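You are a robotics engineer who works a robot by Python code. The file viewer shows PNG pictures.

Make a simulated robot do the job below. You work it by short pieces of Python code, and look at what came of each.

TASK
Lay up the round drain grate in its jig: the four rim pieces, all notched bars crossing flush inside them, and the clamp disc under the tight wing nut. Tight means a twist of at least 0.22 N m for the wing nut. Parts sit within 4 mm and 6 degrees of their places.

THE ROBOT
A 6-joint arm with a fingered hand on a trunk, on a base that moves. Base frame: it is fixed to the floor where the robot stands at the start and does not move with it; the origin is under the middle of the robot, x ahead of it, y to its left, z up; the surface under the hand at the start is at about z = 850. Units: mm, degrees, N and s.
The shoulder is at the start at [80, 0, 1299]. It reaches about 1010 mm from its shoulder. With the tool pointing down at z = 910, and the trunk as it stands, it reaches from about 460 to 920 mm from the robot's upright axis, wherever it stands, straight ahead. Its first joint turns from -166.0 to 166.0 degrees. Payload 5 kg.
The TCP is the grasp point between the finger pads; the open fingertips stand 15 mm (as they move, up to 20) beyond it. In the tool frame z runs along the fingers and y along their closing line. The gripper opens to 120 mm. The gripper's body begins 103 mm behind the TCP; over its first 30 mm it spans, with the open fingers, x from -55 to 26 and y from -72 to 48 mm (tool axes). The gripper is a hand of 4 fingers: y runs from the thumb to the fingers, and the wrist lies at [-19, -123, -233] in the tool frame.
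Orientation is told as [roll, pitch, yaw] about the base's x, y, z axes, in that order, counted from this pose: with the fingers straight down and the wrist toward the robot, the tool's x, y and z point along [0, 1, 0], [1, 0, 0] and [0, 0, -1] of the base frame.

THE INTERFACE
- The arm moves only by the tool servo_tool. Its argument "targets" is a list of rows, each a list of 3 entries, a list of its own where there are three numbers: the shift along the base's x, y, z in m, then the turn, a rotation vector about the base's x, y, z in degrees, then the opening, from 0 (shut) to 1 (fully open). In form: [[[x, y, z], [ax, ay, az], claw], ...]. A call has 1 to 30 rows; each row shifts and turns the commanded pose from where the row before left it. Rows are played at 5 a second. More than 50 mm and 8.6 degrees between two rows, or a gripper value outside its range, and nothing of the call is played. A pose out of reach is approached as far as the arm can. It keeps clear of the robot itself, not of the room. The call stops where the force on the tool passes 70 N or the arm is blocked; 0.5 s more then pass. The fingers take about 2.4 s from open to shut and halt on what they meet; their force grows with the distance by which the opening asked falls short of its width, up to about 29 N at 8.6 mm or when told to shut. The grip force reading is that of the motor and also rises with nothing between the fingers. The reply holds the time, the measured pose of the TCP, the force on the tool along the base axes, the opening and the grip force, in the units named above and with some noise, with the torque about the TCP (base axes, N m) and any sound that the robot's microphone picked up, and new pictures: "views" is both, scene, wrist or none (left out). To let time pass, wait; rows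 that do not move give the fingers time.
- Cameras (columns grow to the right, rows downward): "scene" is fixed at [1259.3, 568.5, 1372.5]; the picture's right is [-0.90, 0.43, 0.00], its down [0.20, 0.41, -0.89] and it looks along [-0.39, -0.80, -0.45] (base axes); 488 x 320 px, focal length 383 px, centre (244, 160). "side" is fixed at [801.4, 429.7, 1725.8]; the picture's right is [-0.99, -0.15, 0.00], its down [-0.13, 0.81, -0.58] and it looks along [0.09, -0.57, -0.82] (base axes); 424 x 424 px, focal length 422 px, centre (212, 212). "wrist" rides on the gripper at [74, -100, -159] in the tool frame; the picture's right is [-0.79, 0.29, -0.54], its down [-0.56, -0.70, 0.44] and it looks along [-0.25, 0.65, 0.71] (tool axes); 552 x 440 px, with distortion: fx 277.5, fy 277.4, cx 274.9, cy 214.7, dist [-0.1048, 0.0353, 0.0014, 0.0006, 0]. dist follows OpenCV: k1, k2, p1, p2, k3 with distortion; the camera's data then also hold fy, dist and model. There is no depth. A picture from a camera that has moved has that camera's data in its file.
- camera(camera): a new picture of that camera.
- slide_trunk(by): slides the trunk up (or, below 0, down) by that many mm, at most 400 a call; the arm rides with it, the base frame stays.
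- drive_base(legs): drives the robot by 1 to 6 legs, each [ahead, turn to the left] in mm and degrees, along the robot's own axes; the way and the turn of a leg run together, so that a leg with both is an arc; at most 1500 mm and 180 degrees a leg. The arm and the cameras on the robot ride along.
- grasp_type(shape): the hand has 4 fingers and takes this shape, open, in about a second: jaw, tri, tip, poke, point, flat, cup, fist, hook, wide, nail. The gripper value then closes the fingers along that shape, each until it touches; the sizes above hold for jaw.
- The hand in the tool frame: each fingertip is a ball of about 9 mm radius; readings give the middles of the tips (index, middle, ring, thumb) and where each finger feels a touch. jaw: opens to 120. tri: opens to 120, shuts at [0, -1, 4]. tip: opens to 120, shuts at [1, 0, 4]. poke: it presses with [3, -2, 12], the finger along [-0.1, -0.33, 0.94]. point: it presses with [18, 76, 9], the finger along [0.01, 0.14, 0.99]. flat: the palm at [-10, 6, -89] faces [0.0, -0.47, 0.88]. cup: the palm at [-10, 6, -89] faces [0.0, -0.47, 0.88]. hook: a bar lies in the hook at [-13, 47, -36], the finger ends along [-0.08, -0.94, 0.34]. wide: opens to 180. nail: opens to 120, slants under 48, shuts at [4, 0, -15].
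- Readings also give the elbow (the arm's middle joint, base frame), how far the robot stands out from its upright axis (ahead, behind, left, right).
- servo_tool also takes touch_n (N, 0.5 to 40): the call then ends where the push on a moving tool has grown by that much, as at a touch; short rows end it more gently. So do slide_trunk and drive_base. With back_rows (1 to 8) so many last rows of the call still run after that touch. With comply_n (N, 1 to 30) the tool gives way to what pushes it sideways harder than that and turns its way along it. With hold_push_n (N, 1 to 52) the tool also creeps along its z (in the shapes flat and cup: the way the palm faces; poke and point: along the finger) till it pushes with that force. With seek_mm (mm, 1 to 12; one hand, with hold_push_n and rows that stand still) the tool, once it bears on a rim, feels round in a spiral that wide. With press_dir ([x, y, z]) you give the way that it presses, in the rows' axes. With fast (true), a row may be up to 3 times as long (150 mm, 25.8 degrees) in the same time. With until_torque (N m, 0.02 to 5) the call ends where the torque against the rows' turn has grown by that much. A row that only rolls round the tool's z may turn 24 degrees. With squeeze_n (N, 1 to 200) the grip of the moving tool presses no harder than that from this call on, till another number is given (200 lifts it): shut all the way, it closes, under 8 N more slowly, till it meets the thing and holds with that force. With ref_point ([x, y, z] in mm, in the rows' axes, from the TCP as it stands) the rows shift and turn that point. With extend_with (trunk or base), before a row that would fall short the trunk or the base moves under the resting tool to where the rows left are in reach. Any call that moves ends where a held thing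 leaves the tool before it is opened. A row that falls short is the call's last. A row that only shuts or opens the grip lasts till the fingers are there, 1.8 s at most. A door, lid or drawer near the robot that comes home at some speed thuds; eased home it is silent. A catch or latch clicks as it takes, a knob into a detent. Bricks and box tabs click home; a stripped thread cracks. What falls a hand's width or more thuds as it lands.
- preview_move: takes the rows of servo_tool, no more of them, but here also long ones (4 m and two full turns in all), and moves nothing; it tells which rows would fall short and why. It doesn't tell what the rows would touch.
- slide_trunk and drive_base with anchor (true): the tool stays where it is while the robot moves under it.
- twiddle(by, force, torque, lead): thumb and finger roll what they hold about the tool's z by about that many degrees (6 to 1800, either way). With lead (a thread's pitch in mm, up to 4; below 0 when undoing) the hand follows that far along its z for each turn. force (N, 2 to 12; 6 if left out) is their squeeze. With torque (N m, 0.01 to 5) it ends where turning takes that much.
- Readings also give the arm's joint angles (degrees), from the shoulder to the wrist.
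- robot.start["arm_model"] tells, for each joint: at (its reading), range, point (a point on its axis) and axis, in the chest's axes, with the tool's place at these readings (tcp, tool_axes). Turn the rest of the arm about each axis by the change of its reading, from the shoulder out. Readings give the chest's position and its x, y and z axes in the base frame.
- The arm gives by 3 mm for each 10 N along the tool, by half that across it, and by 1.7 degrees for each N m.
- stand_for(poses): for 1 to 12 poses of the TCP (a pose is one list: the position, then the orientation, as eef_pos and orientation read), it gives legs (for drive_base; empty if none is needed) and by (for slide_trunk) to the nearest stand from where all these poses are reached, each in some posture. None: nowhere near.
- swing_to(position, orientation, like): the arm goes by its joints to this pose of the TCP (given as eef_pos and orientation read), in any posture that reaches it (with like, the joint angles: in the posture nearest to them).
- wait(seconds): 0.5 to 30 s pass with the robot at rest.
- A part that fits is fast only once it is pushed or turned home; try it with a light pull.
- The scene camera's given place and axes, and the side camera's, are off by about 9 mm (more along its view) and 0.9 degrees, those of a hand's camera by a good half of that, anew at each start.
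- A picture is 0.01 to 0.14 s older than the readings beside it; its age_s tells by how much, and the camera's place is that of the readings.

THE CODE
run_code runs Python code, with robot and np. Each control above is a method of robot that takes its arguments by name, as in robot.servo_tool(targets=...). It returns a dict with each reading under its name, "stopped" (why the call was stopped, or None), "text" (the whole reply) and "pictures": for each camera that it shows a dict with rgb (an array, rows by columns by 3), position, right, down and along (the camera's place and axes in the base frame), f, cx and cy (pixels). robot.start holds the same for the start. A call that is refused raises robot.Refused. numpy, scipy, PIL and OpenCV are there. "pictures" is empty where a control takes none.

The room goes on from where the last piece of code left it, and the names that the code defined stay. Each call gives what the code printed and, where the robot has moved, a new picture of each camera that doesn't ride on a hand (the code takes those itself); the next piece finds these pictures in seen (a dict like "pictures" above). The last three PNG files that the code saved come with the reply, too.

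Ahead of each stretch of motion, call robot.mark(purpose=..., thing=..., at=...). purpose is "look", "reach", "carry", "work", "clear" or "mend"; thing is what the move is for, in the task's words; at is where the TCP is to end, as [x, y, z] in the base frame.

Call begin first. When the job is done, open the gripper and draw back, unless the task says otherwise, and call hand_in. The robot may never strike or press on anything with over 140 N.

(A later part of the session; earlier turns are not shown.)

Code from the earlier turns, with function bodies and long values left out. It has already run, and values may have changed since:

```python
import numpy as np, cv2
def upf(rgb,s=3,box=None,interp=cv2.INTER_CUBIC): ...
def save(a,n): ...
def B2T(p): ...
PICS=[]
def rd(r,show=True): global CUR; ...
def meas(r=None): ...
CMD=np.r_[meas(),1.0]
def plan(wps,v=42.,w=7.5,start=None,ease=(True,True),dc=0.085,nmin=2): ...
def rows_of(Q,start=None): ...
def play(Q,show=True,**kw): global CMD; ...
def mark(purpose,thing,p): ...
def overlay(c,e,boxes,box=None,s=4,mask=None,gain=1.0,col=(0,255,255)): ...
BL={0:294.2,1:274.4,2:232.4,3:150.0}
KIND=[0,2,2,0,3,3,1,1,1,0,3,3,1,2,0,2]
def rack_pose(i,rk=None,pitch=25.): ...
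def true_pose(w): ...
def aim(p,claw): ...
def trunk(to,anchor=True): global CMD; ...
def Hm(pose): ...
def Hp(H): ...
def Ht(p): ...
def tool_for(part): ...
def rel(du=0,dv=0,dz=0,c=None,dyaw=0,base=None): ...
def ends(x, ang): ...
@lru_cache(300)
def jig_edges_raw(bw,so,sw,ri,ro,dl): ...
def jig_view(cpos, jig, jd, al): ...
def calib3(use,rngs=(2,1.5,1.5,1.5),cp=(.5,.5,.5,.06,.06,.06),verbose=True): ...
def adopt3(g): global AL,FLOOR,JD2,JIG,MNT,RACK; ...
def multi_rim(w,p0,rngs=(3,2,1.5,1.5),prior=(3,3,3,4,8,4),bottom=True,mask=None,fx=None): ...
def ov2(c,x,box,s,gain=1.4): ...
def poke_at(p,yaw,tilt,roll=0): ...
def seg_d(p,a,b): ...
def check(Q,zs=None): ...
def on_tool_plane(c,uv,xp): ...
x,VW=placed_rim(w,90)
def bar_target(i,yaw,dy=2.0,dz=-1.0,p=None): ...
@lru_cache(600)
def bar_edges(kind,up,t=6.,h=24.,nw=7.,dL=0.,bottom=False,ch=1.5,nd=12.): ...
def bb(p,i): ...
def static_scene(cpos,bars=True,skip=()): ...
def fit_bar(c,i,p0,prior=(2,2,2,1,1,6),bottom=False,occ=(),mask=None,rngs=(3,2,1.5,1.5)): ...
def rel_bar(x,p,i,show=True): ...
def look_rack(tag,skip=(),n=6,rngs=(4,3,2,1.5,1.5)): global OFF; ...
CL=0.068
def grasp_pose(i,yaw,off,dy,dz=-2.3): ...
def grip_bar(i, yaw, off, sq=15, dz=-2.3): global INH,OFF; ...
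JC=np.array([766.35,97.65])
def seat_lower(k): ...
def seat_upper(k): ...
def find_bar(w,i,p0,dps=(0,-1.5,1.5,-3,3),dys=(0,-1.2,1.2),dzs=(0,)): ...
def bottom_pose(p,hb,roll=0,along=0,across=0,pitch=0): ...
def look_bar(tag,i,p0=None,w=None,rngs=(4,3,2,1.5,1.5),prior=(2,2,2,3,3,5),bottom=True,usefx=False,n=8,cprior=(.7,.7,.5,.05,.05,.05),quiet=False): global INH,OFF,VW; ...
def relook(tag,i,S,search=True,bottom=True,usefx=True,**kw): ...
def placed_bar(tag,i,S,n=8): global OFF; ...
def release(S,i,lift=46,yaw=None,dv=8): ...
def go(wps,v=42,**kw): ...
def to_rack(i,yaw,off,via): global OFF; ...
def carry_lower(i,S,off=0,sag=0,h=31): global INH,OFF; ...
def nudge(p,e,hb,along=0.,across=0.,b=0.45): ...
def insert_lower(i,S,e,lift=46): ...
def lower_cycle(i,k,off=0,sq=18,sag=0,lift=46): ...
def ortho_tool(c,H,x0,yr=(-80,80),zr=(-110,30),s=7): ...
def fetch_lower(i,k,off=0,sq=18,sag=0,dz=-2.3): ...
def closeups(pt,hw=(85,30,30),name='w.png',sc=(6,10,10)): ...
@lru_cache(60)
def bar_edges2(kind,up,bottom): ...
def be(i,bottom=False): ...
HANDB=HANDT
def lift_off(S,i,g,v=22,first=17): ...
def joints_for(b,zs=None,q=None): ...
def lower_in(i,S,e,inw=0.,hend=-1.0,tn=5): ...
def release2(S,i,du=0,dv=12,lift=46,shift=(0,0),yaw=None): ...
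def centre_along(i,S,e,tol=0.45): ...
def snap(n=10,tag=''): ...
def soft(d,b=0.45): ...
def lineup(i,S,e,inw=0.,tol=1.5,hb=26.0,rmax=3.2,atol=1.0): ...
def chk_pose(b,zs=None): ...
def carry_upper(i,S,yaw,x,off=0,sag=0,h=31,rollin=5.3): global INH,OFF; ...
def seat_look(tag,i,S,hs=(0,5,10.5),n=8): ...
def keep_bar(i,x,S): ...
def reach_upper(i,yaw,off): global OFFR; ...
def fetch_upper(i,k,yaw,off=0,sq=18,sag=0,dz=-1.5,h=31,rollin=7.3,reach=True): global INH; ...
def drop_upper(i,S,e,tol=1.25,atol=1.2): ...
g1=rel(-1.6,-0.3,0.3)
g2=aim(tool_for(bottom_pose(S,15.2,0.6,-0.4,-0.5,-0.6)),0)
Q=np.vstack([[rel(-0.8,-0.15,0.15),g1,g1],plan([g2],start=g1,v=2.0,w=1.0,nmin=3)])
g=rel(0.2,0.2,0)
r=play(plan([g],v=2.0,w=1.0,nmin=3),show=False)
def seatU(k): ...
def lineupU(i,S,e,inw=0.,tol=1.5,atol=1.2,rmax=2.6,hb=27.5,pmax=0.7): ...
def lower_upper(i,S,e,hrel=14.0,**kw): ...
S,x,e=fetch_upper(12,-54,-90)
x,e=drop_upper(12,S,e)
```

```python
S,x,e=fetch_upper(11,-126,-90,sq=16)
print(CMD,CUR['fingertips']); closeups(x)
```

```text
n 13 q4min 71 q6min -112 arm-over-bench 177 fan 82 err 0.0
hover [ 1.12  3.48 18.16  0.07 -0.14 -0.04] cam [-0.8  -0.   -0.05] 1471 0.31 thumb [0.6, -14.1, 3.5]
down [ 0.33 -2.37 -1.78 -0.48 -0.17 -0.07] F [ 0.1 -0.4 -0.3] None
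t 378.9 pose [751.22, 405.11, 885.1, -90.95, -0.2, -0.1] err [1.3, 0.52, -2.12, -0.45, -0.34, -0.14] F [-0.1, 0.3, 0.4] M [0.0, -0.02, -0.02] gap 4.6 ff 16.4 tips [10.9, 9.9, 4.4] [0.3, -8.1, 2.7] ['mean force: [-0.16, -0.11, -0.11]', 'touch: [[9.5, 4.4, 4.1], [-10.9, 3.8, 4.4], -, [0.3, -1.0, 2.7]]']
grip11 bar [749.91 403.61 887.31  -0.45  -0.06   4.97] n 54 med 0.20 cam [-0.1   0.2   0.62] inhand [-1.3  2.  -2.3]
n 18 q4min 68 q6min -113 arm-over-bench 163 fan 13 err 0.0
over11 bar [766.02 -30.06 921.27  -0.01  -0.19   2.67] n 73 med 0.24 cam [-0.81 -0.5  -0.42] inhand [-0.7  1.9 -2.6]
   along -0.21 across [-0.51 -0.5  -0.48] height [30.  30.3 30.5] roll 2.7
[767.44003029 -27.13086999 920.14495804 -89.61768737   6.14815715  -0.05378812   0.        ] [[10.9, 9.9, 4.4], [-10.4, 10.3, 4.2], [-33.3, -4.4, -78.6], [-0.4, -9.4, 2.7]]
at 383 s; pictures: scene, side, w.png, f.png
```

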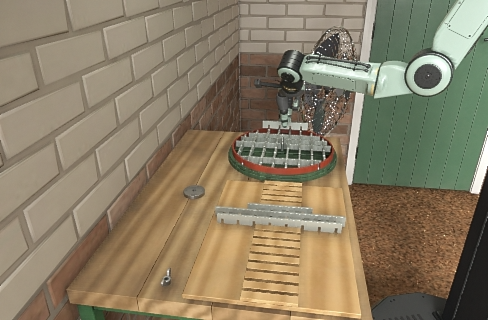

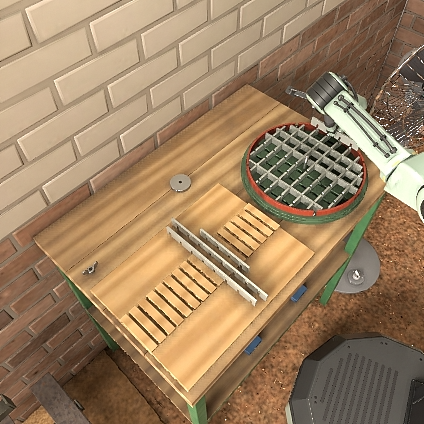

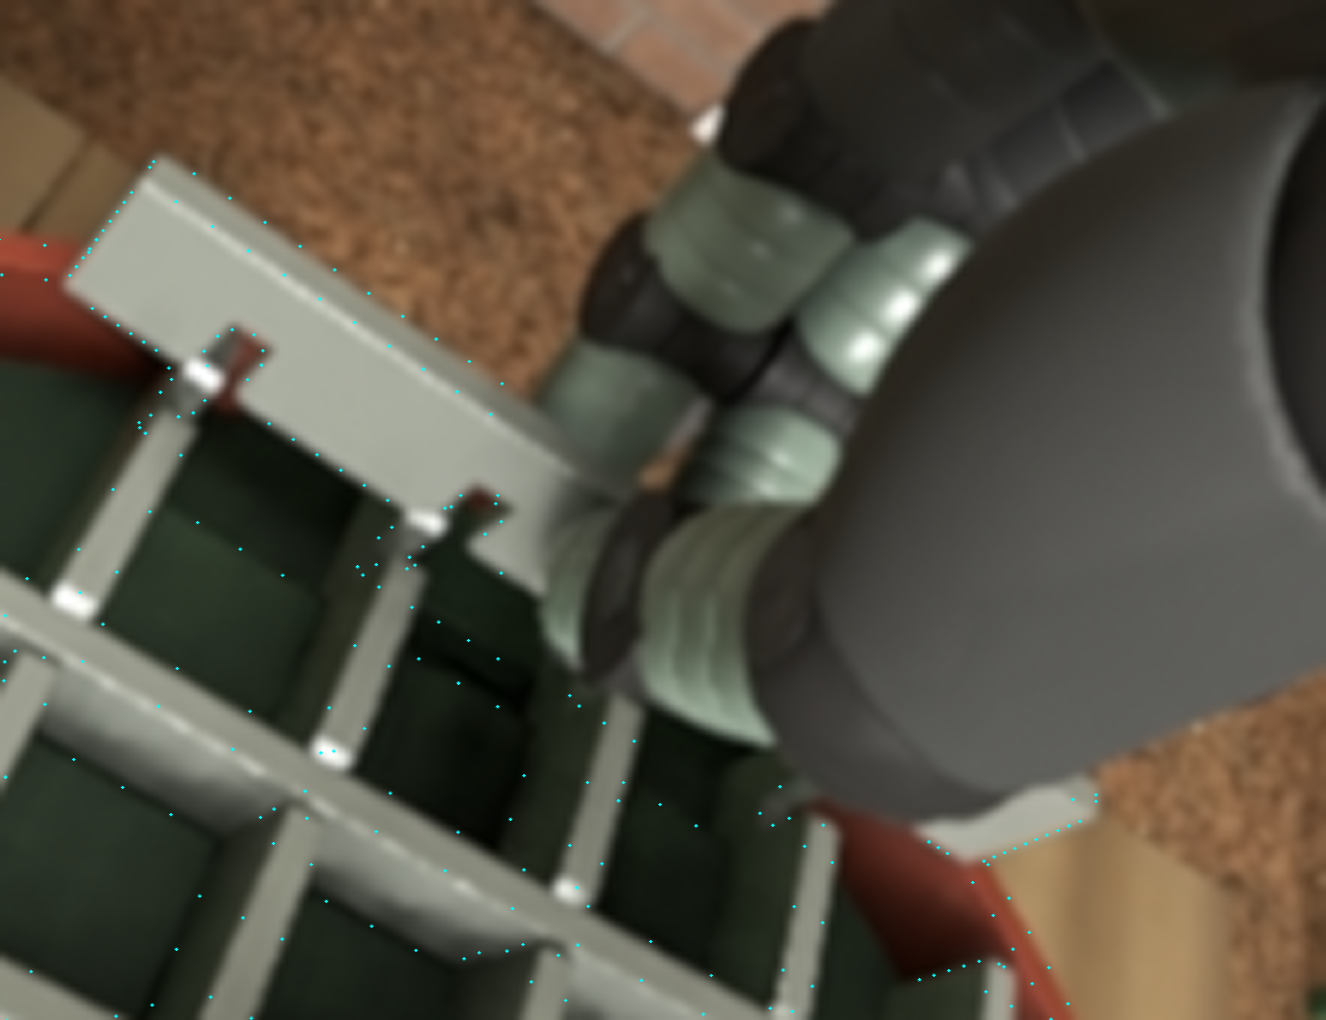

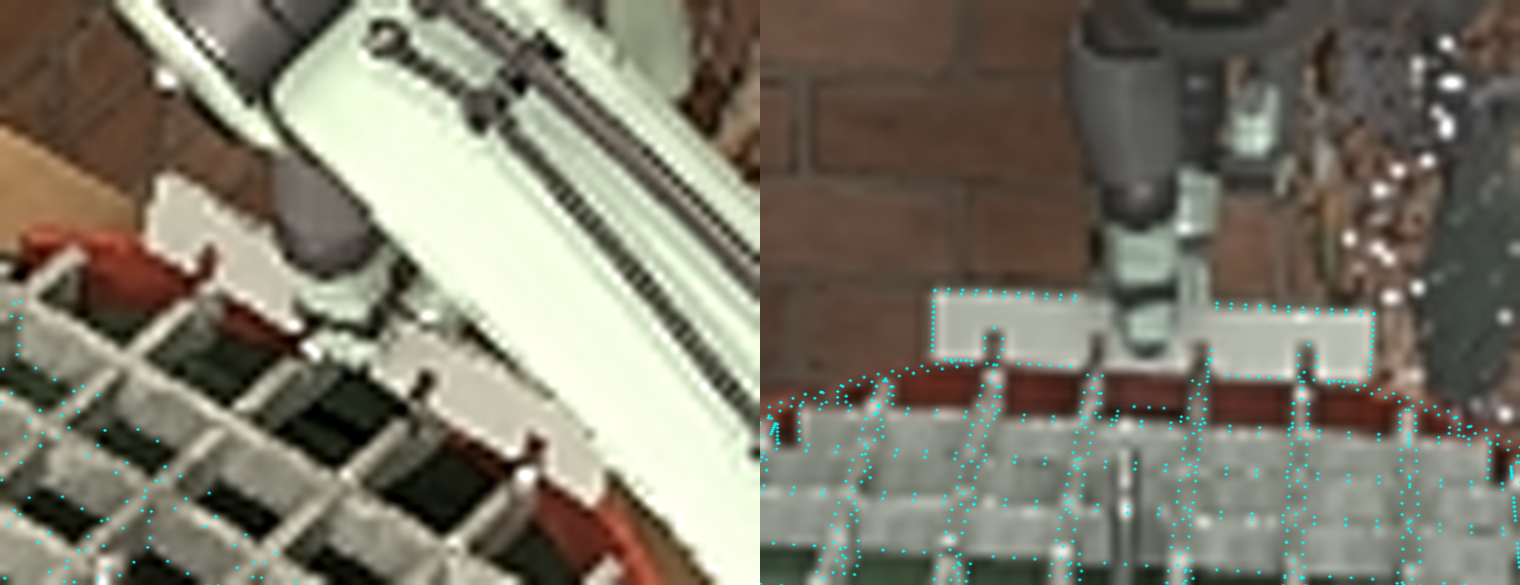

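```python
x,e=lower_upper(11,S,e,14.5)
x,e=drop_upper(11,S,e)
```

```text
line11 bar [768.08 -27.83 917.94  -0.01  -0.16   0.83] n 73 med 0.16 cam [-1.02  0.51 -0.81] inhand [-0.5  2.  -2.6]
   along 1.84 across [0.96 0.97 0.98] height [26.7 26.9 27.1] roll 0.8
line11 bar [767.25 -27.13 918.54  -0.58   0.54   0.31] n 72 med 0.20 cam [-0.34 -0.7  -0.03] inhand [-0.6  1.7 -2.9]
   along 0.72 across [2.19 1.45 0.71] height [28.2 27.5 26.8] roll 0.3
None [-1.  -0.5 -1. ]
low11 bar [766.86 -26.23 906.72  -0.03   0.57   0.56] n 69 med 0.15 cam [-0.37 -0.02 -0.74] inhand [-0.5  1.3 -3.5]
   along 0.31 across [2.47 2.46 2.44] height [16.4 15.7 14.9] roll 0.6
low11 bar [767.57 -28.06 906.65   0.36   0.2    0.86] n 71 med 0.16 cam [-0.78 -0.85 -0.84] inhand [-0.6  1.  -3.8]
   along 1.17 across [0.26 0.75 1.24] height [15.9 15.6 15.3] roll 0.9
drop11 bar [766.63 -28.36 892.15   0.31  -0.32   3.08] n 45 med 0.12 cam [-0.4  -0.09 -0.73] inhand [-1.5 -1.5 11.6]
   along 0.45 across [0.95 1.39 1.82] height [0.7 1.1 1.6] roll 3.1
at 388 s; pictures: scene, side, w.png
```

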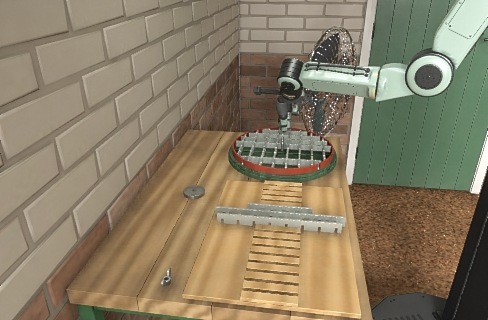

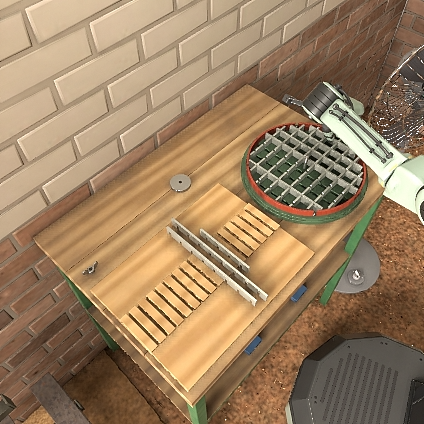

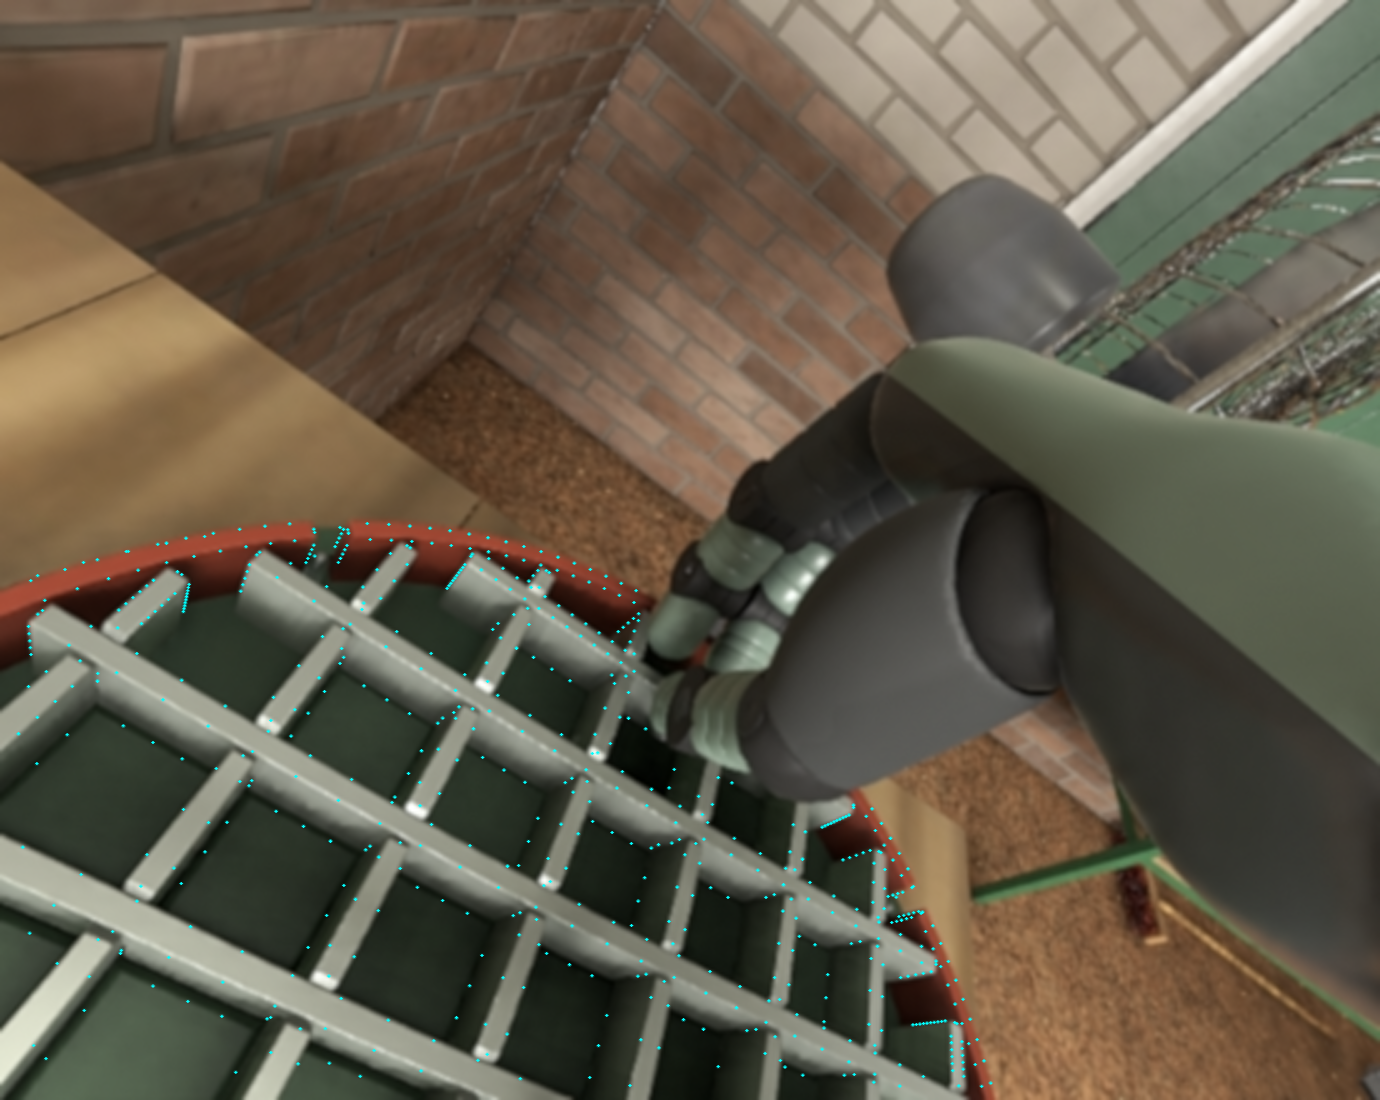

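```python
c=CMD.copy(); p=rack_pose(8); OFFR=[-0.3,1.0,0,0,0,0]
via=[[c[0],c[1]+6,c[2]+22,c[3],c[4],0],[c[0],JC[1]-55,950,-86,4,0],[c[0]-3,JC[1]+50,953,-58,1,0],[p[0]+5,300,948,8,0,0],[p[0],p[1]-30,935,84,0,0]]
g=np.r_[grasp_pose(8,90,0,2.0),CL]
print(check(plan([np.r_[w_,CL] for w_ in via]+[rel(0,0,33,base=g),rel(0,0,19,base=g)])))
Q=plan([np.r_[w_,CL] for w_ in via]+[rel(0,0,33,base=g),rel(0,0,19,base=g)]); print(len(Q)); print(Q[::2,:4].round(0))
```

```text
n 29 q4min 76 q6min -90 arm-over-bench 173 fan 14 err 0.0
29
[[766. -27. 917. -89.]
 [766.  31. 949. -87.]
 [765. 100. 952. -74.]
 [763. 144. 953. -59.]
 [762. 185. 953. -44.]
 [760. 221. 952. -29.]
 [758. 253. 950. -14.]
 [757. 284. 949.   1.]
 [756. 315. 947.  16.]
 [754. 340. 946.  31.]
 [753. 363. 945.  46.]
 [752. 389. 942.  61.]
 [752. 424. 938.  76.]
 [751. 474. 927.  88.]
 [751. 483. 904.  90.]]
at 388 s; pictures: none, as the robot has not moved
```

```python
to_rack(8,90,0,via)
S,x,e=fetch_upper(8,54,90,reach=False)
print(CMD,CUR['fingertips']); save(overlay(VW[0][0],VW[0][1],VW[0][2],s=2.5,mask=HANDB),'w.png')
```

```text
n 29 q4min 76 q6min -89 arm-over-bench 173 fan 14 err 0.0
hover [ 3.47  0.26 16.08 -0.13 -0.09  0.31] cam [-0.03  0.3  -0.15] 263 0.13 thumb [0.2, -14.4, 4.4]
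down [-0.61 -0.23  0.27 -0.21  0.01 -0.21] F [0.2 0.6 0.4] None
t 397.2 pose [750.65, 479.52, 886.5, 89.45, -0.1, -0.3] err [1.82, 0.86, -0.74, -0.25, -0.19, 0.01] F [0.5, 0.5, -0.2] M [0.03, -0.05, 0.03] gap 4.7 ff 18.0 tips [10.9, 10.3, 4.5] [-0.1, -7.7, 2.1] ['mean force: [0.57, 0.43, -0.08]', 'touch: [[10.5, 4.2, 4.5], [-12.6, 3.9, 3.0], -, [-0.3, -0.9, 2.9]]']
grip8 bar [751.57 481.85 887.46  -0.4    0.05  -3.81] n 78 med 0.09 cam [-0.92  1.13  0.12] inhand [-0.3  1.4 -2.1]
n 15 q4min 56 q6min -107 arm-over-bench 164 fan 24 err 0.0
over8 bar [768.75 151.69 921.61  -1.41  -0.25   1.18] n 86 med 0.21 cam [ 0.69  0.46 -0.14] inhand [-0.5  1.4 -1.5]
   along 2.50 across [ 3.97  0.63 -2.71] height [30.  30.6 31.2] roll 1.2
[765.85816828 149.64278063 920.55696171  90.38242907   6.29836856  -0.24982814   0.        ] [[10.9, 10.3, 4.5], [-12.0, 9.9, 3.9], [-34.0, -5.2, -77.7], [-0.1, -7.7, 2.1]]
at 401 s; pictures: scene, side, w.png
```

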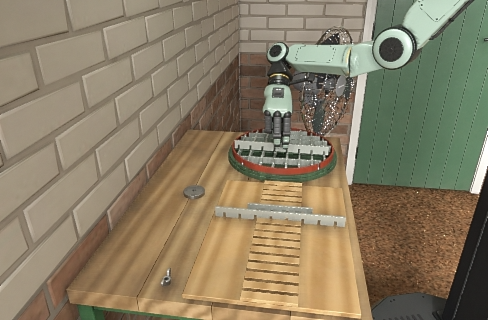

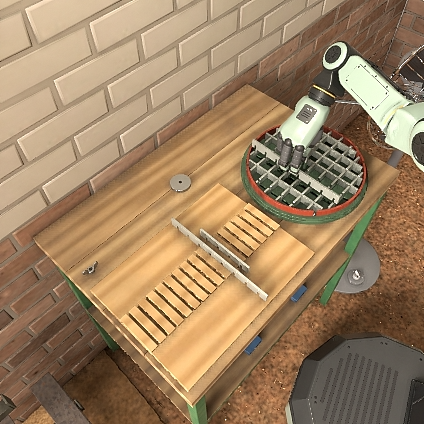

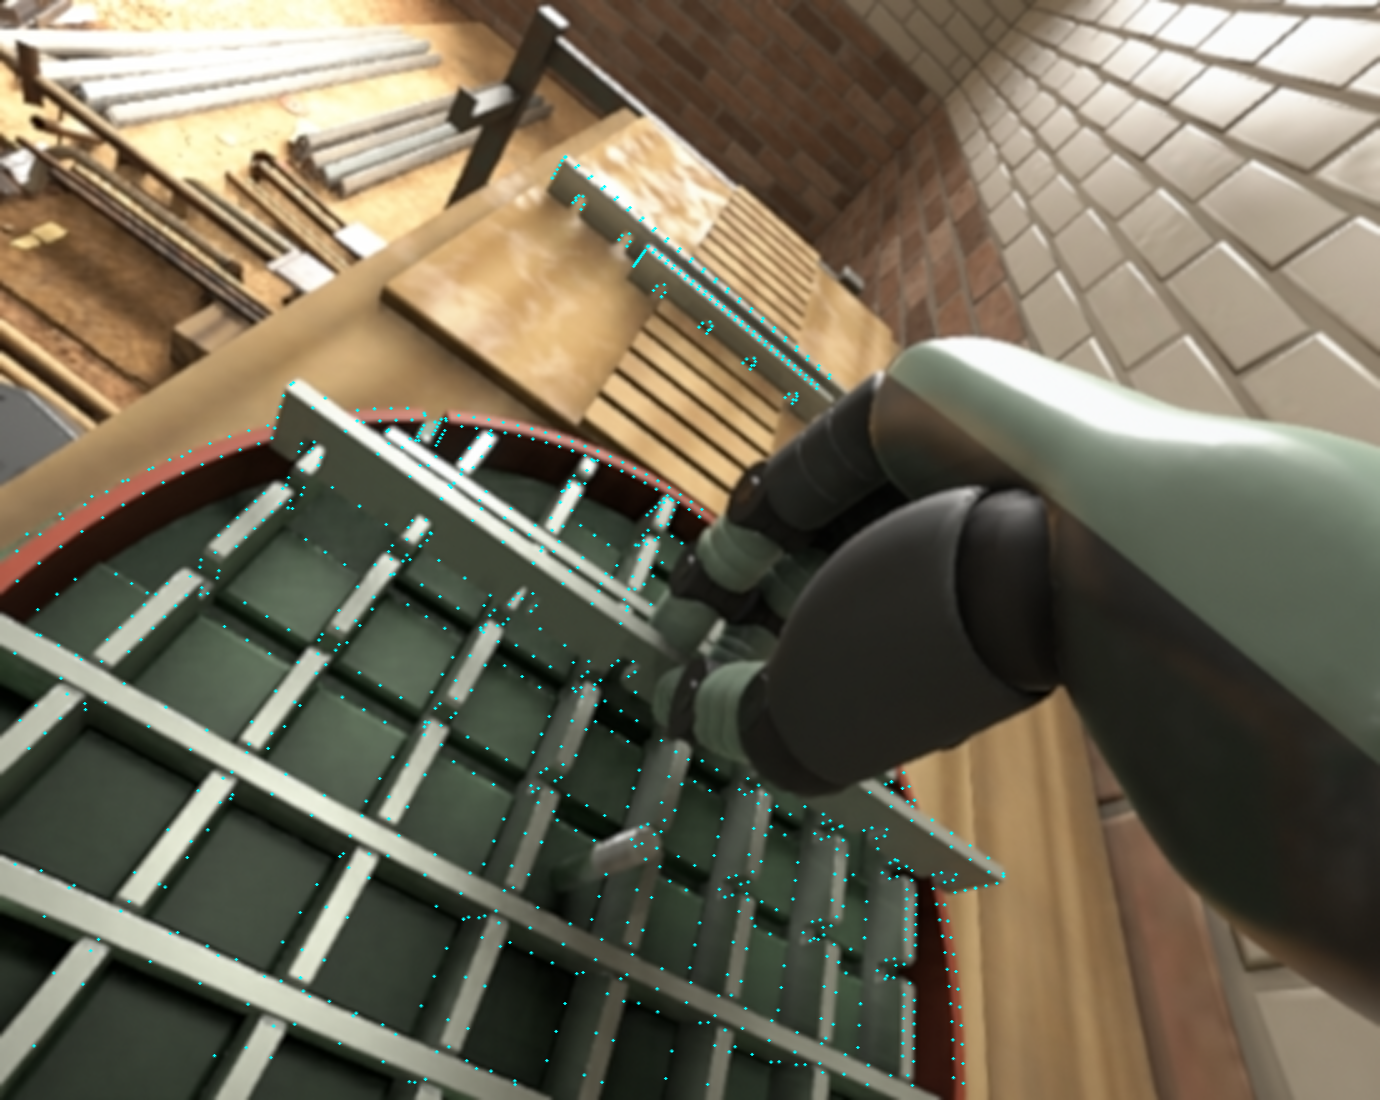

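```python
x,e=lower_upper(8,S,e,14.3)
x,e=drop_upper(8,S,e)
```

```text
line8 bar [767.71 151.1  916.83  -0.19  -0.24   0.57] n 85 med 0.27 cam [ 0.17  0.41 -0.49] inhand [-0.4  1.5 -1.1]
   along 1.45 across [ 0.19 -0.21 -0.61] height [25.2 25.8 26.4] roll 0.6
line8 bar [767.45 150.77 917.9   -0.13   0.03   0.34] n 88 med 0.20 cam [ 1.17  0.62 -0.23] inhand [-0.6  1.4 -1.1]
   along 1.07 across [-0.37 -0.63 -0.9 ] height [26.9 26.9 26.8] roll 0.3
None [-1.4  0.6 -2.2]
low8 bar [766.63 150.84 906.66  -0.15   0.19   0.01] n 83 med 0.25 cam [ 0.74 -0.4  -0.46] inhand [-0.5  1.1 -1.1]
   along 0.18 across [-0.39 -0.71 -1.02] height [16.1 15.6 15.2] roll 0.0
drop8 bar [766.71 150.32 891.68  -0.11   0.15   2.82] n 48 med 0.16 cam [0.57 0.03 0.97] inhand [-0.5 -0.1 14.8]
   along 0.28 across [ 0.16 -0.05 -0.26] height [1.  0.7 0.3] roll 2.8
at 405 s; pictures: scene, side, w.png
```

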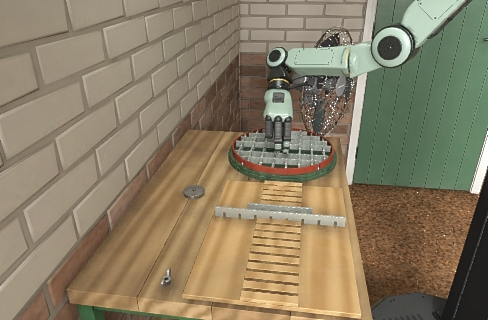

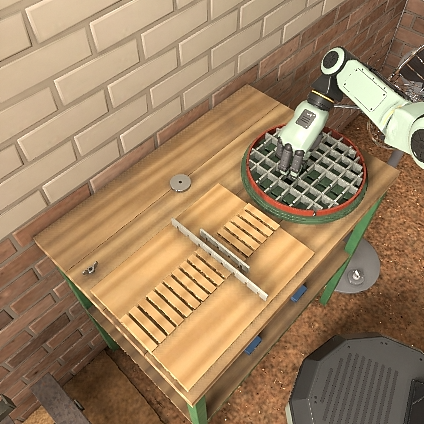

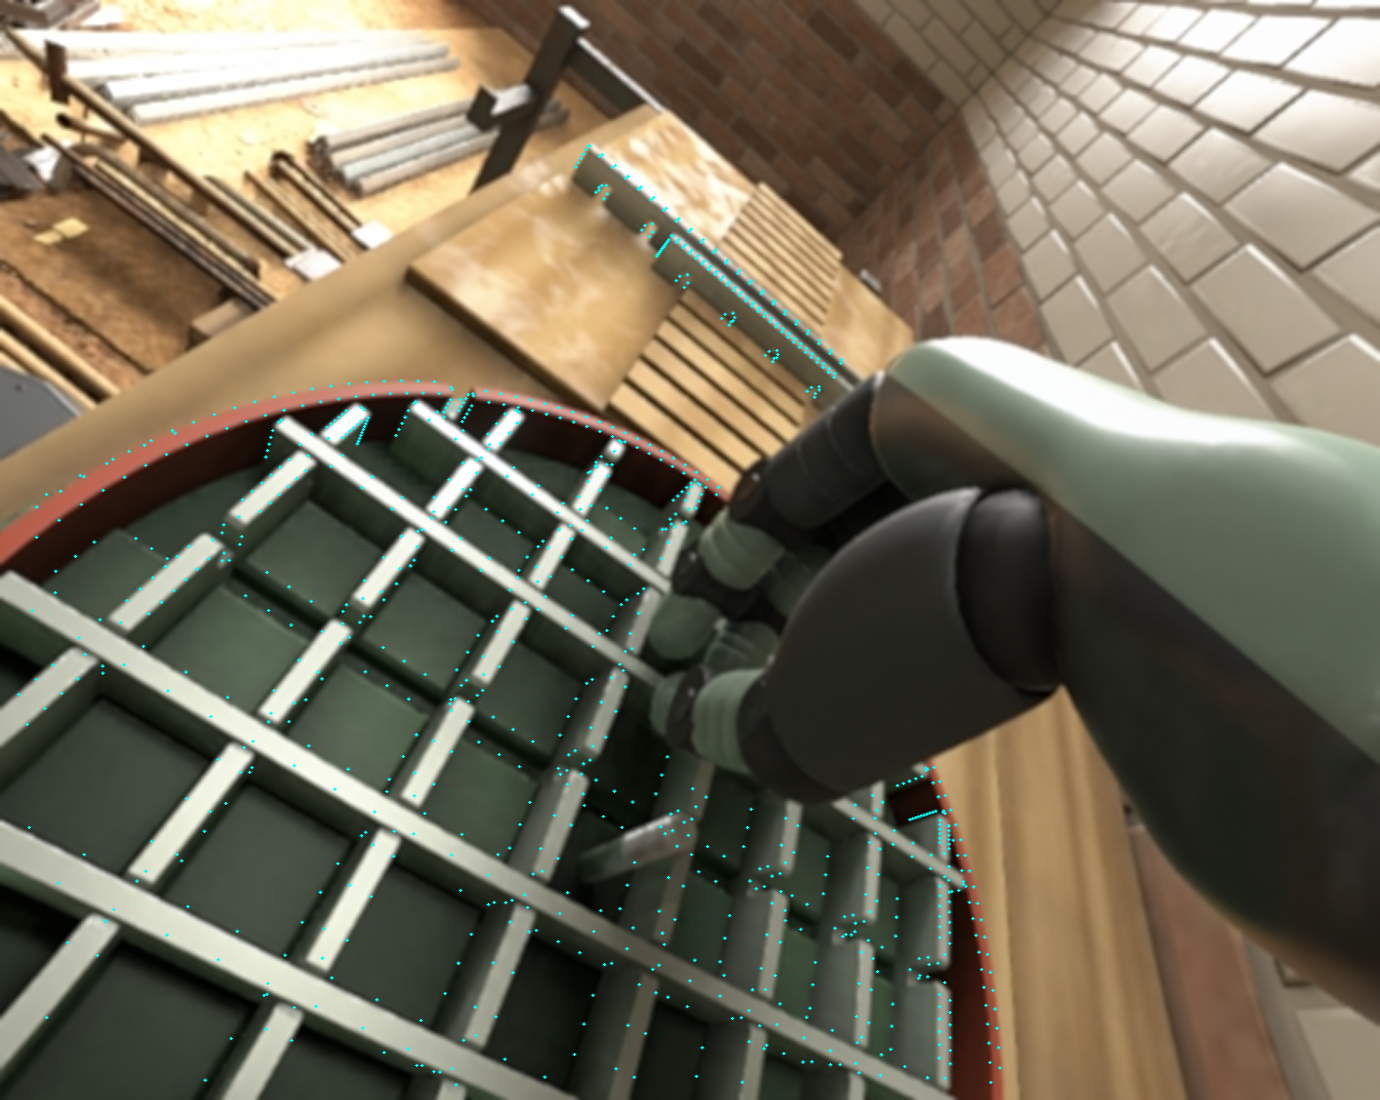

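```python
for zs in (1538,1500):
  for b in ([785.6,115.6,905,90,8,4.5],[785.6,115.6,925,90,8,4.5],[747,115.6,905,90,8,-4.5],[766,223,905,90,7,0]):
    q,e_,el,wr=joints_for(b,zs); H=Ht(np.array(b,float)); cam=H[:3,:3]@[74,-100,-159]+H[:3,3]
    print(zs,b,q,e_,'elbow',el,'wrist',wr,'cam',cam.round(0))
print(robot.preview_move(targets=rows_of([np.r_[785.6,115.6,905,90,8,4.5,CL]]))['text'])
```

```text
1538 [785.6, 115.6, 905, 90, 8, 4.5] [  48.   50.    0.   12.   36.  -92. -127.] 0.3 elbow [ 577.  102. 1309.] wrist [ 823.  -38. 1117.] cam [ 724.   -6. 1054.]
1538 [785.6, 115.6, 925, 90, 8, 4.5] [  48.   43.    0.   31.   36. -101. -120.] 0.0 elbow [ 548.  119. 1266.] wrist [ 823.  -38. 1136.] cam [ 724.   -6. 1074.]
1538 [747, 115.6, 905, 90, 8, -4.5] [  52.   28.    0.   56.   40. -105. -122.] 0.0 elbow [ 470.  146. 1197.] wrist [ 748.  -39. 1119.] cam [ 661.   -5. 1042.]
1538 [766, 223, 905, 90, 7, 0] [  40.   24.    0.   62.   41. -102. -109.] 0.0 elbow [ 472.  196. 1183.] wrist [ 785.   73. 1121.] cam [ 692.  104. 1051.]
1500 [785.6, 115.6, 905, 90, 8, 4.5] [  48.   41.    0.   39.   37. -106. -117.] 0.0 elbow [ 539.  124. 1217.] wrist [ 823.  -38. 1116.] cam [ 724.   -6. 1054.]
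1500 [785.6, 115.6, 925, 90, 8, 4.5] [  48.   39.    0.   45.   38. -109. -114.] 0.0 elbow [ 533.  128. 1210.] wrist [ 823.  -38. 1136.] cam [ 724.   -6. 1074.]
1500 [747, 115.6, 905, 90, 8, -4.5] [  52.   27.    0.   64.   42. -110. -117.] 0.0 elbow [ 465.  150. 1154.] wrist [ 748.  -39. 1119.] cam [ 661.   -5. 1042.]
1500 [766, 223, 905, 90, 7, 0] [  40.   24.    0.   69.   42. -107. -104.] 0.0 elbow [ 468.  198. 1142.] wrist [ 785.   73. 1121.] cam [ 692.  104. 1051.]
every row is in reach
fingertips at the last pose, as now bent (base frame): [[715.0, -329.0, 902.0], [733.0, -341.0, 900.0], [740.0, -381.0, 973.0], [710.0, -355.0, 899.0]]
at 405 s; pictures: scene, side
```

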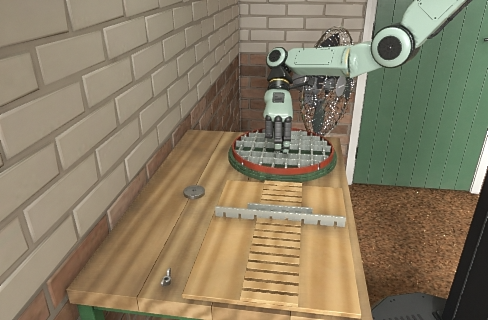

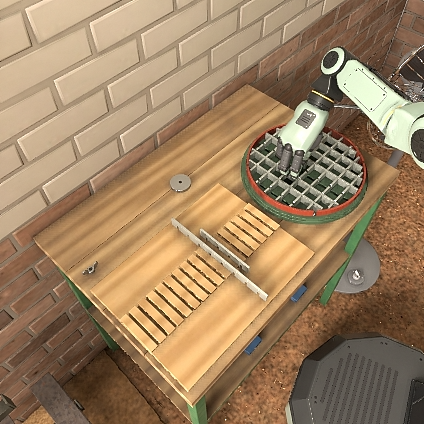

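```python
c=CMD.copy(); p=rack_pose(9); OFF=np.array([0,1.0,0,0,0,0.]); g=aim(grasp_pose(9,90,19.3,2.0),CL); mark('reach','notched bar',g)
go([np.r_[c[0],c[1]+8,c[2]+22,c[3],c[4]*.7,c[5]*.7,CL],np.r_[c[0]*.5+g[0]*.5,300,943,90,1,0,CL],rel(0,0,50,base=g)])
trunk(CUR['chest position'][2]-31,anchor=False); print(CMD,meas())
S,x,e=fetch_upper(9,18,90,off=19.3,sq=24,sag=4.2,dz=-2.2,h=33,rollin=7.3,reach=False)
print(CMD,CUR['fingertips'],CUR['joint angles']); save(overlay(VW[0][0],VW[0][1],VW[0][2],s=2.5,mask=HANDB),'w.png')
```

```text
n 11 q4min 57 q6min -108 arm-over-bench 180 fan 30 err 0.0
trunk [309.0, 85.4, 1507.6] [773.1 457.5 903.4  89.8  -0.    0.2] None
[770.68691003 456.60000228 903.6         89.58         0.           0.           0.068     ] [773.07240209 457.51478788 903.4         89.75337788  -0.           0.2       ]
hover [ 2.9   1.57 17.74 -0.05  0.02  0.28] cam [1.02 0.06 0.48] 161 0.17 thumb [0.7, -13.9, 1.8]
down [-0.29 -0.33  0.22 -0.01  0.09 -0.21] F [-0.3  0.1  0.6] None
t 410.9 pose [770.85, 454.92, 883.5, 89.65, 0.1, -0.3] err [2.77, 1.96, -2.14, 0.02, 0.12, -0.02] F [-0.8, 1.3, 1.0] M [-0.0, -0.01, -0.02] gap 3.1 ff 24.1 tips [10.6, 8.9, 5.2] [-0.4, -8.9, 2.1] ['mean force: [-0.32, 0.82, 0.75]', 'touch: [[11.3, 3.4, 3.9], [-12.4, 3.5, 4.2], -, [0.4, -2.9, 3.3]]']
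grip9 bar [751.68 455.88 886.65  -0.03  -0.01  -0.71] n 80 med 0.09 cam [0.04 1.17 0.65] inhand [18.2  0.4 -3.2]
n 15 q4min 45 q6min -112 arm-over-bench 162 fan 4 err 0.0
over9 bar [768.67 114.77 921.46  -0.02   0.79   1.52] n 97 med 0.24 cam [ 0.42  1.92 -0.34] inhand [18.3  1.  -1.1]
   along 1.99 across [-0.15 -0.15 -0.14] height [32.5 30.4 28.4] roll 1.5
[784.40307081 113.61051678 920.68519805  90.3729252    6.44465918   3.87569673   0.        ] [[10.6, 8.9, 5.2], [-11.4, 9.1, 4.0], [-33.3, -4.8, -78.4], [-0.4, -9.1, 3.1]] [47.4, 38.7, 0.0, 44.5, 36.4, -107.1, -114.9]
at 414 s; pictures: scene, side, w.png
```

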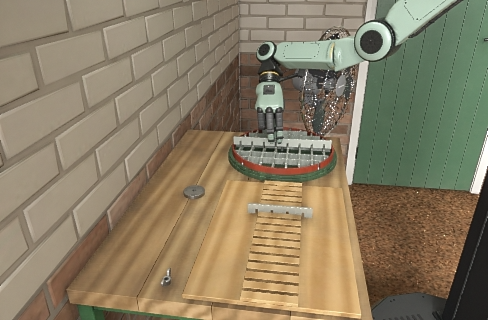

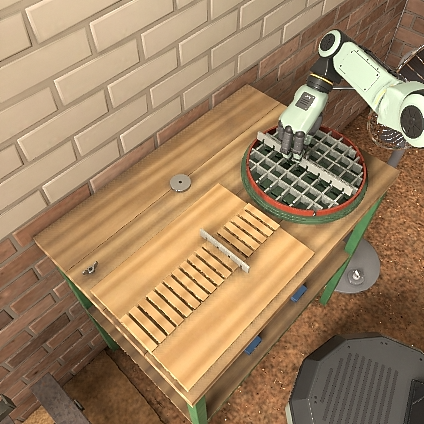

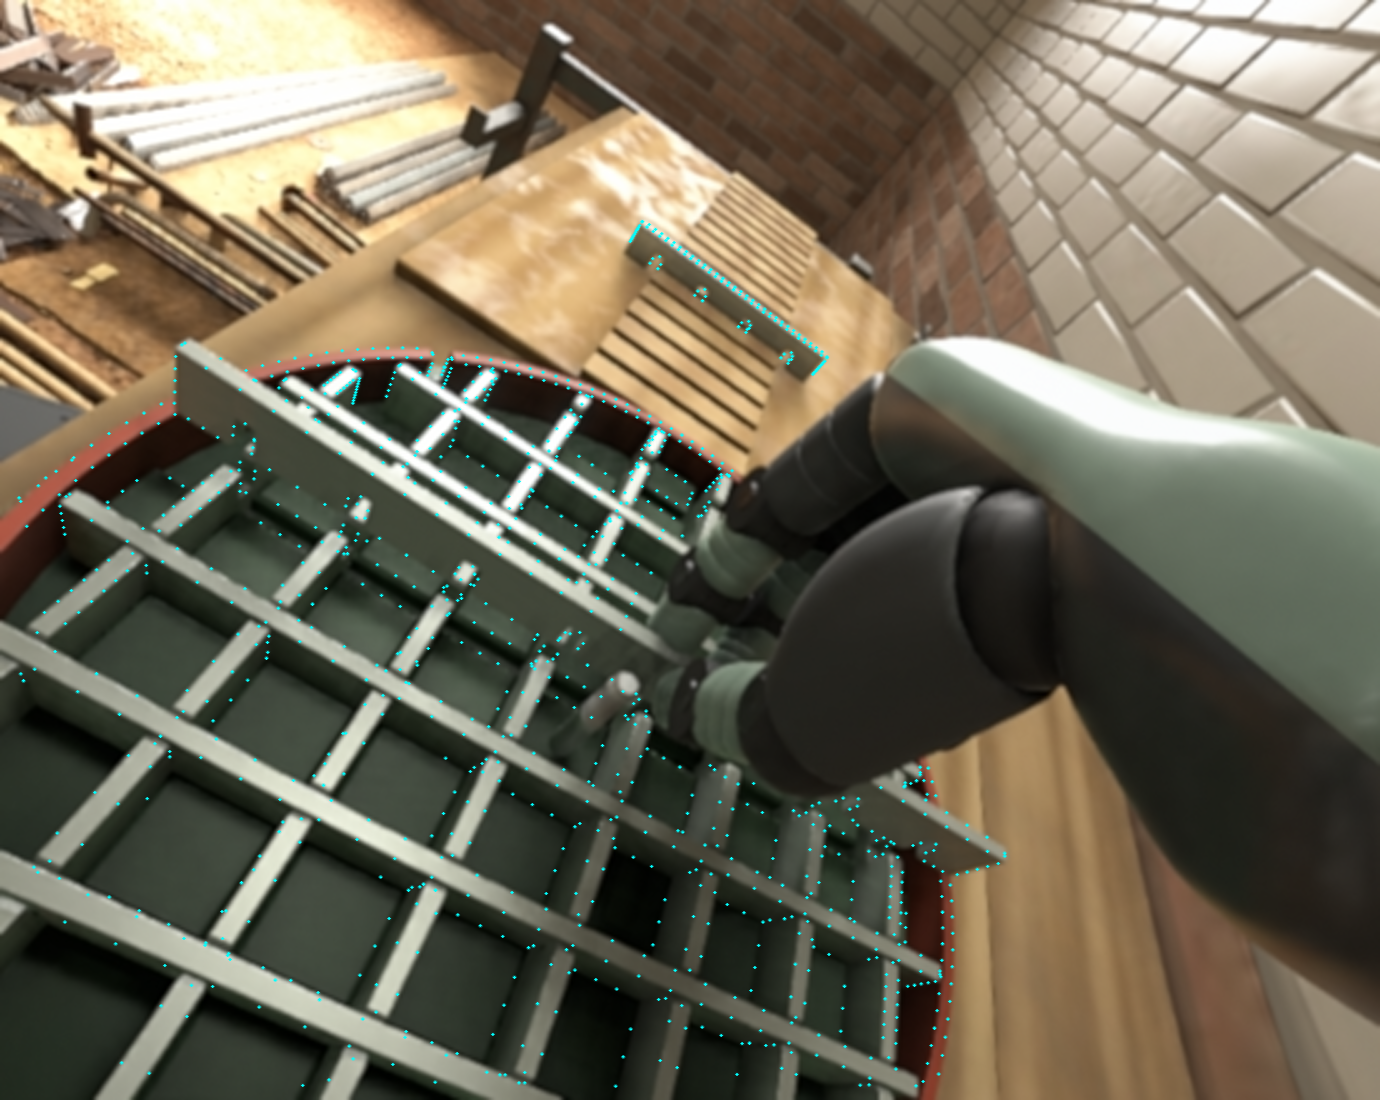

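```python
e=lineupU(9,S,e,-0.2,atol=1.0,pmax=0.5)
g1=nudge(S,e,min(e['h'][1],26)-0.5,0,-0.2); g2=nudge(S,e,17.0)
r=play(plan([g1,g2],v=3.5,nmin=3),touch_n=3.5,show=False); print(r['stopped'],B2T(r['contact_force']).round(1))
x,e=relook('low9',9,S,dps=(0,-1.5,1.5,3,-3),dys=(0,)); save(overlay(VW[0][0],VW[0][1],VW[0][2],s=2.5,mask=HANDB),'w.png')
```

```text
line9 bar [767.96 115.83 918.83   0.57   0.46   1.06] n 94 med 0.22 cam [0.93 0.95 0.09] inhand [18.4  0.8 -1.1]
   along 1.41 across [-0.81  0.72  2.25] height [29.  27.8 26.6] roll 1.1
line9 bar [765.74 114.93 919.56   1.97   0.86   0.04] n 96 med 0.21 cam [0.93 1.11 0.66] inhand [18.5  0.2 -1.5]
   along -0.97 across [-5.71 -0.61  4.48] height [30.7 28.5 26.3] roll 0.0
line9 bar [766.55 114.6  917.89   0.2    0.08   0.08] n 93 med 0.25 cam [ 1.86 -0.42  0.35] inhand [18.6  0.2 -1.3]
   along 0.16 across [-1.47 -0.91 -0.36] height [27.1 26.9 26.6] roll 0.1
None [ 1.4 -0.  -3.1]
low9 bar [766.24 115.72 907.06  -1.47  -1.35   0.68] n 86 med 0.24 cam [ 0.14 -0.8   0.71] inhand [18.4  0.3 -1.1]
   along 0.46 across [ 4.17  0.44 -3.3 ] height [12.6 16.  19.5] roll 0.7
at 419 s; pictures: scene, side, w.png
```

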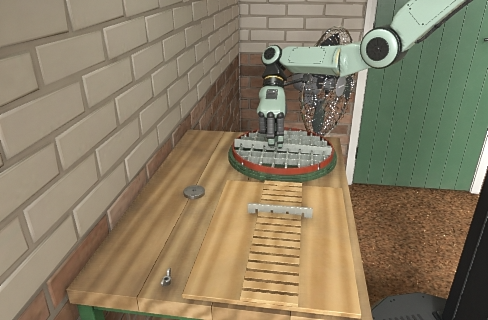

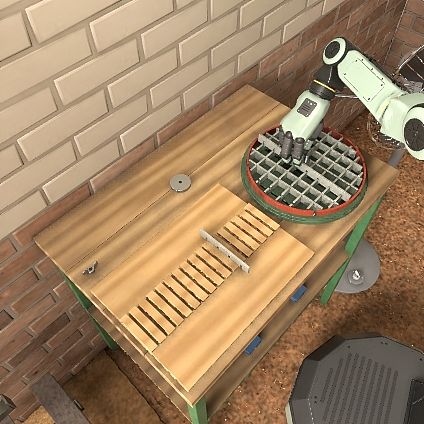

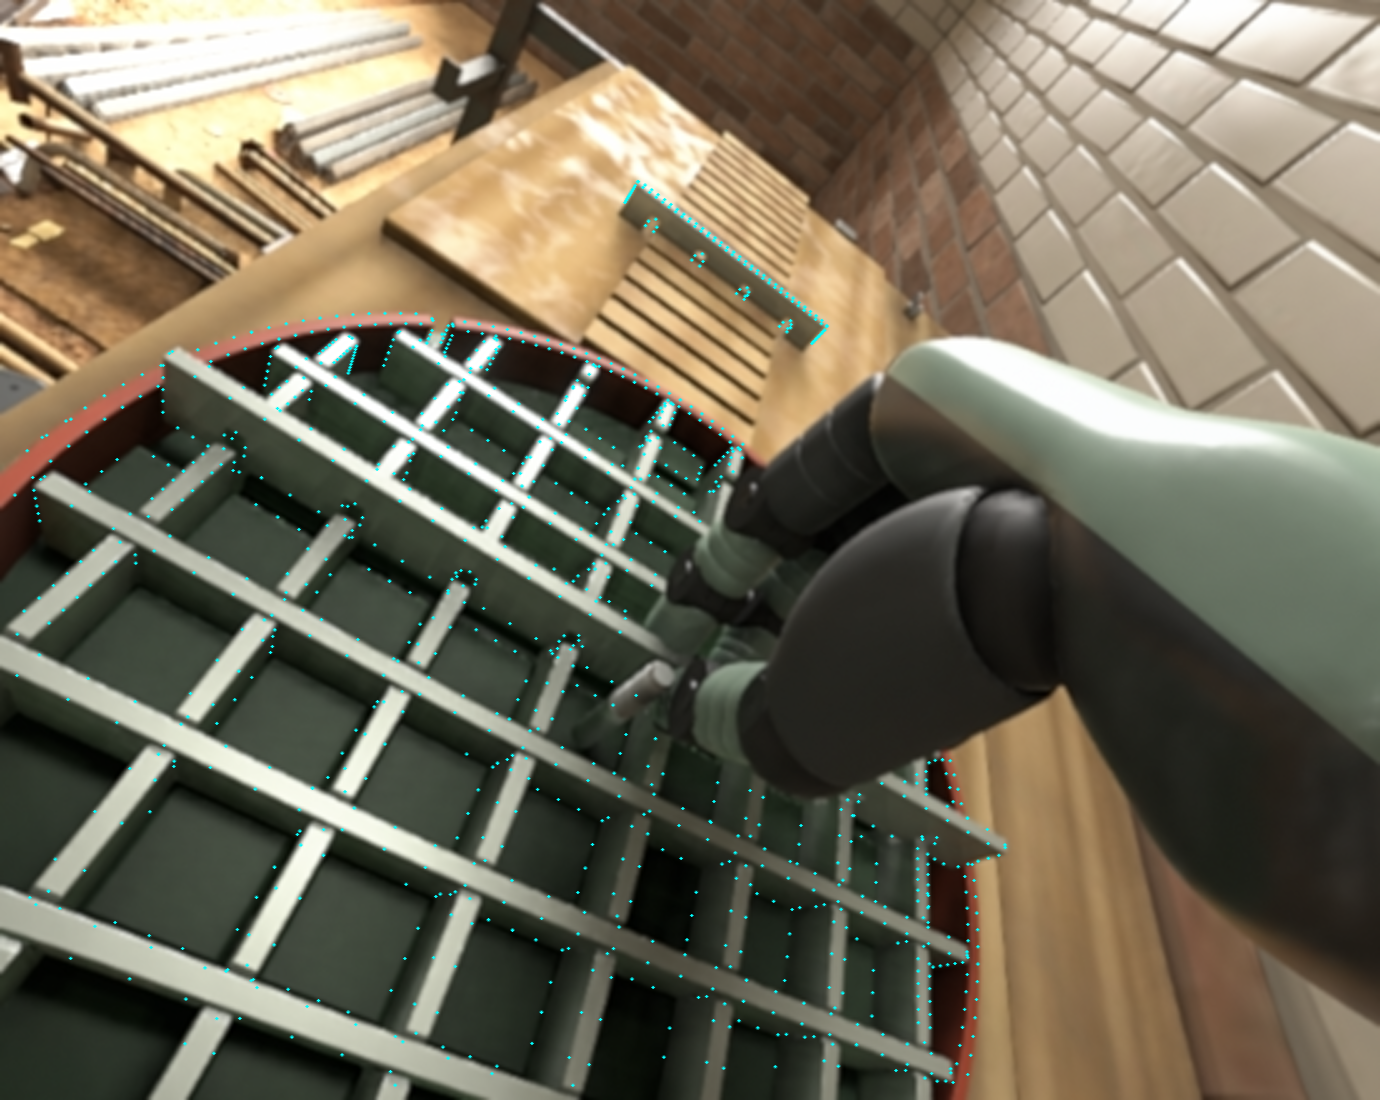

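```python
for q in PICS[-5:]: print(q['tag'],q['clock'],(true_pose(q)-q['cmd'][:6]).round(2),q['dc'][:3].round(2),q['cmd'].round(2), Hp(np.linalg.inv(Ht(true_pose(q)))@Hm(q['bar'][1])).round(2), q['tips'][[0,1,3]].tolist(),q['q'][-3:])
closeups(x,hw=(130,45,45),sc=(4,8,8))
ims=[]
for q in PICS[-5:]: ims.append(np.hstack([upf(q['rgb'],4,(55,120,125,190)),upf(q['rgb'],4,(345,295,415,365))]))
save(np.vstack([np.hstack(ims[:2]),np.hstack(ims[2:4]),np.hstack([ims[4],ims[4]*0])]),'w.png')
```

```text
over9 414.3 [ 2.02 -1.44 -1.3  -0.21 -0.35  0.13] [ 0.42  1.92 -0.34] [784.4  113.61 920.69  90.37   6.44   3.88   0.  ] [  17.82    2.85   -0.54 -179.74    3.24  175.45] [[10.6, 8.9, 5.2], [-11.4, 9.1, 4.0], [-0.4, -9.1, 3.1]] [  36.4 -107.1 -114.9]
line9 415.4 [ 2.27  0.44 -1.54 -0.37 -0.17  0.21] [0.93 0.95 0.09] [783.11 113.86 918.02  90.45   5.72   3.08   0.  ] [ 17.51   1.77  -1.18 179.56   2.79 175.49] [[10.6, 8.9, 5.2], [-10.3, 9.5, 3.6], [-0.4, -9.1, 3.1]] [  36.3 -107.1 -114.8]
line9 416.3 [ 0.98  0.4  -1.38 -0.18 -0.33  0.08] [0.93 1.11 0.66] [782.22 113.31 917.88  89.9    5.46   2.62   0.  ] [ 17.58   1.42  -2.12 177.85   1.65 174.81] [[10.6, 8.9, 5.2], [-10.3, 9.5, 3.6], [-0.4, -9.1, 3.1]] [  36.5 -107.4 -114.2]
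line9 417.2 [ 0.83  1.51 -1.61 -0.1  -0.13  0.37] [ 1.86 -0.42  0.35] [782.36 112.86 917.13  88.     5.49   1.76   0.  ] [ 16.72  -0.16  -1.77 177.72   1.84 174.64] [[10.6, 8.9, 5.2], [-10.3, 9.5, 3.6], [-0.4, -9.1, 3.1]] [  37.3 -106.6 -113. ]
low9 418.9 [ 2.19  2.35 -2.68 -0.34 -0.1   0.21] [ 0.14 -0.8   0.71] [782.28 113.25 907.28  87.78   5.49   1.76   0.  ] [ 18.29  -0.47  -1.88 178.79   3.21 175.24] [[10.6, 8.9, 5.2], [-12.3, 8.2, 3.1], [-0.4, -9.1, 3.1]] [  37.2 -104.8 -113.9]
at 419 s; pictures: f.png, w.png
```

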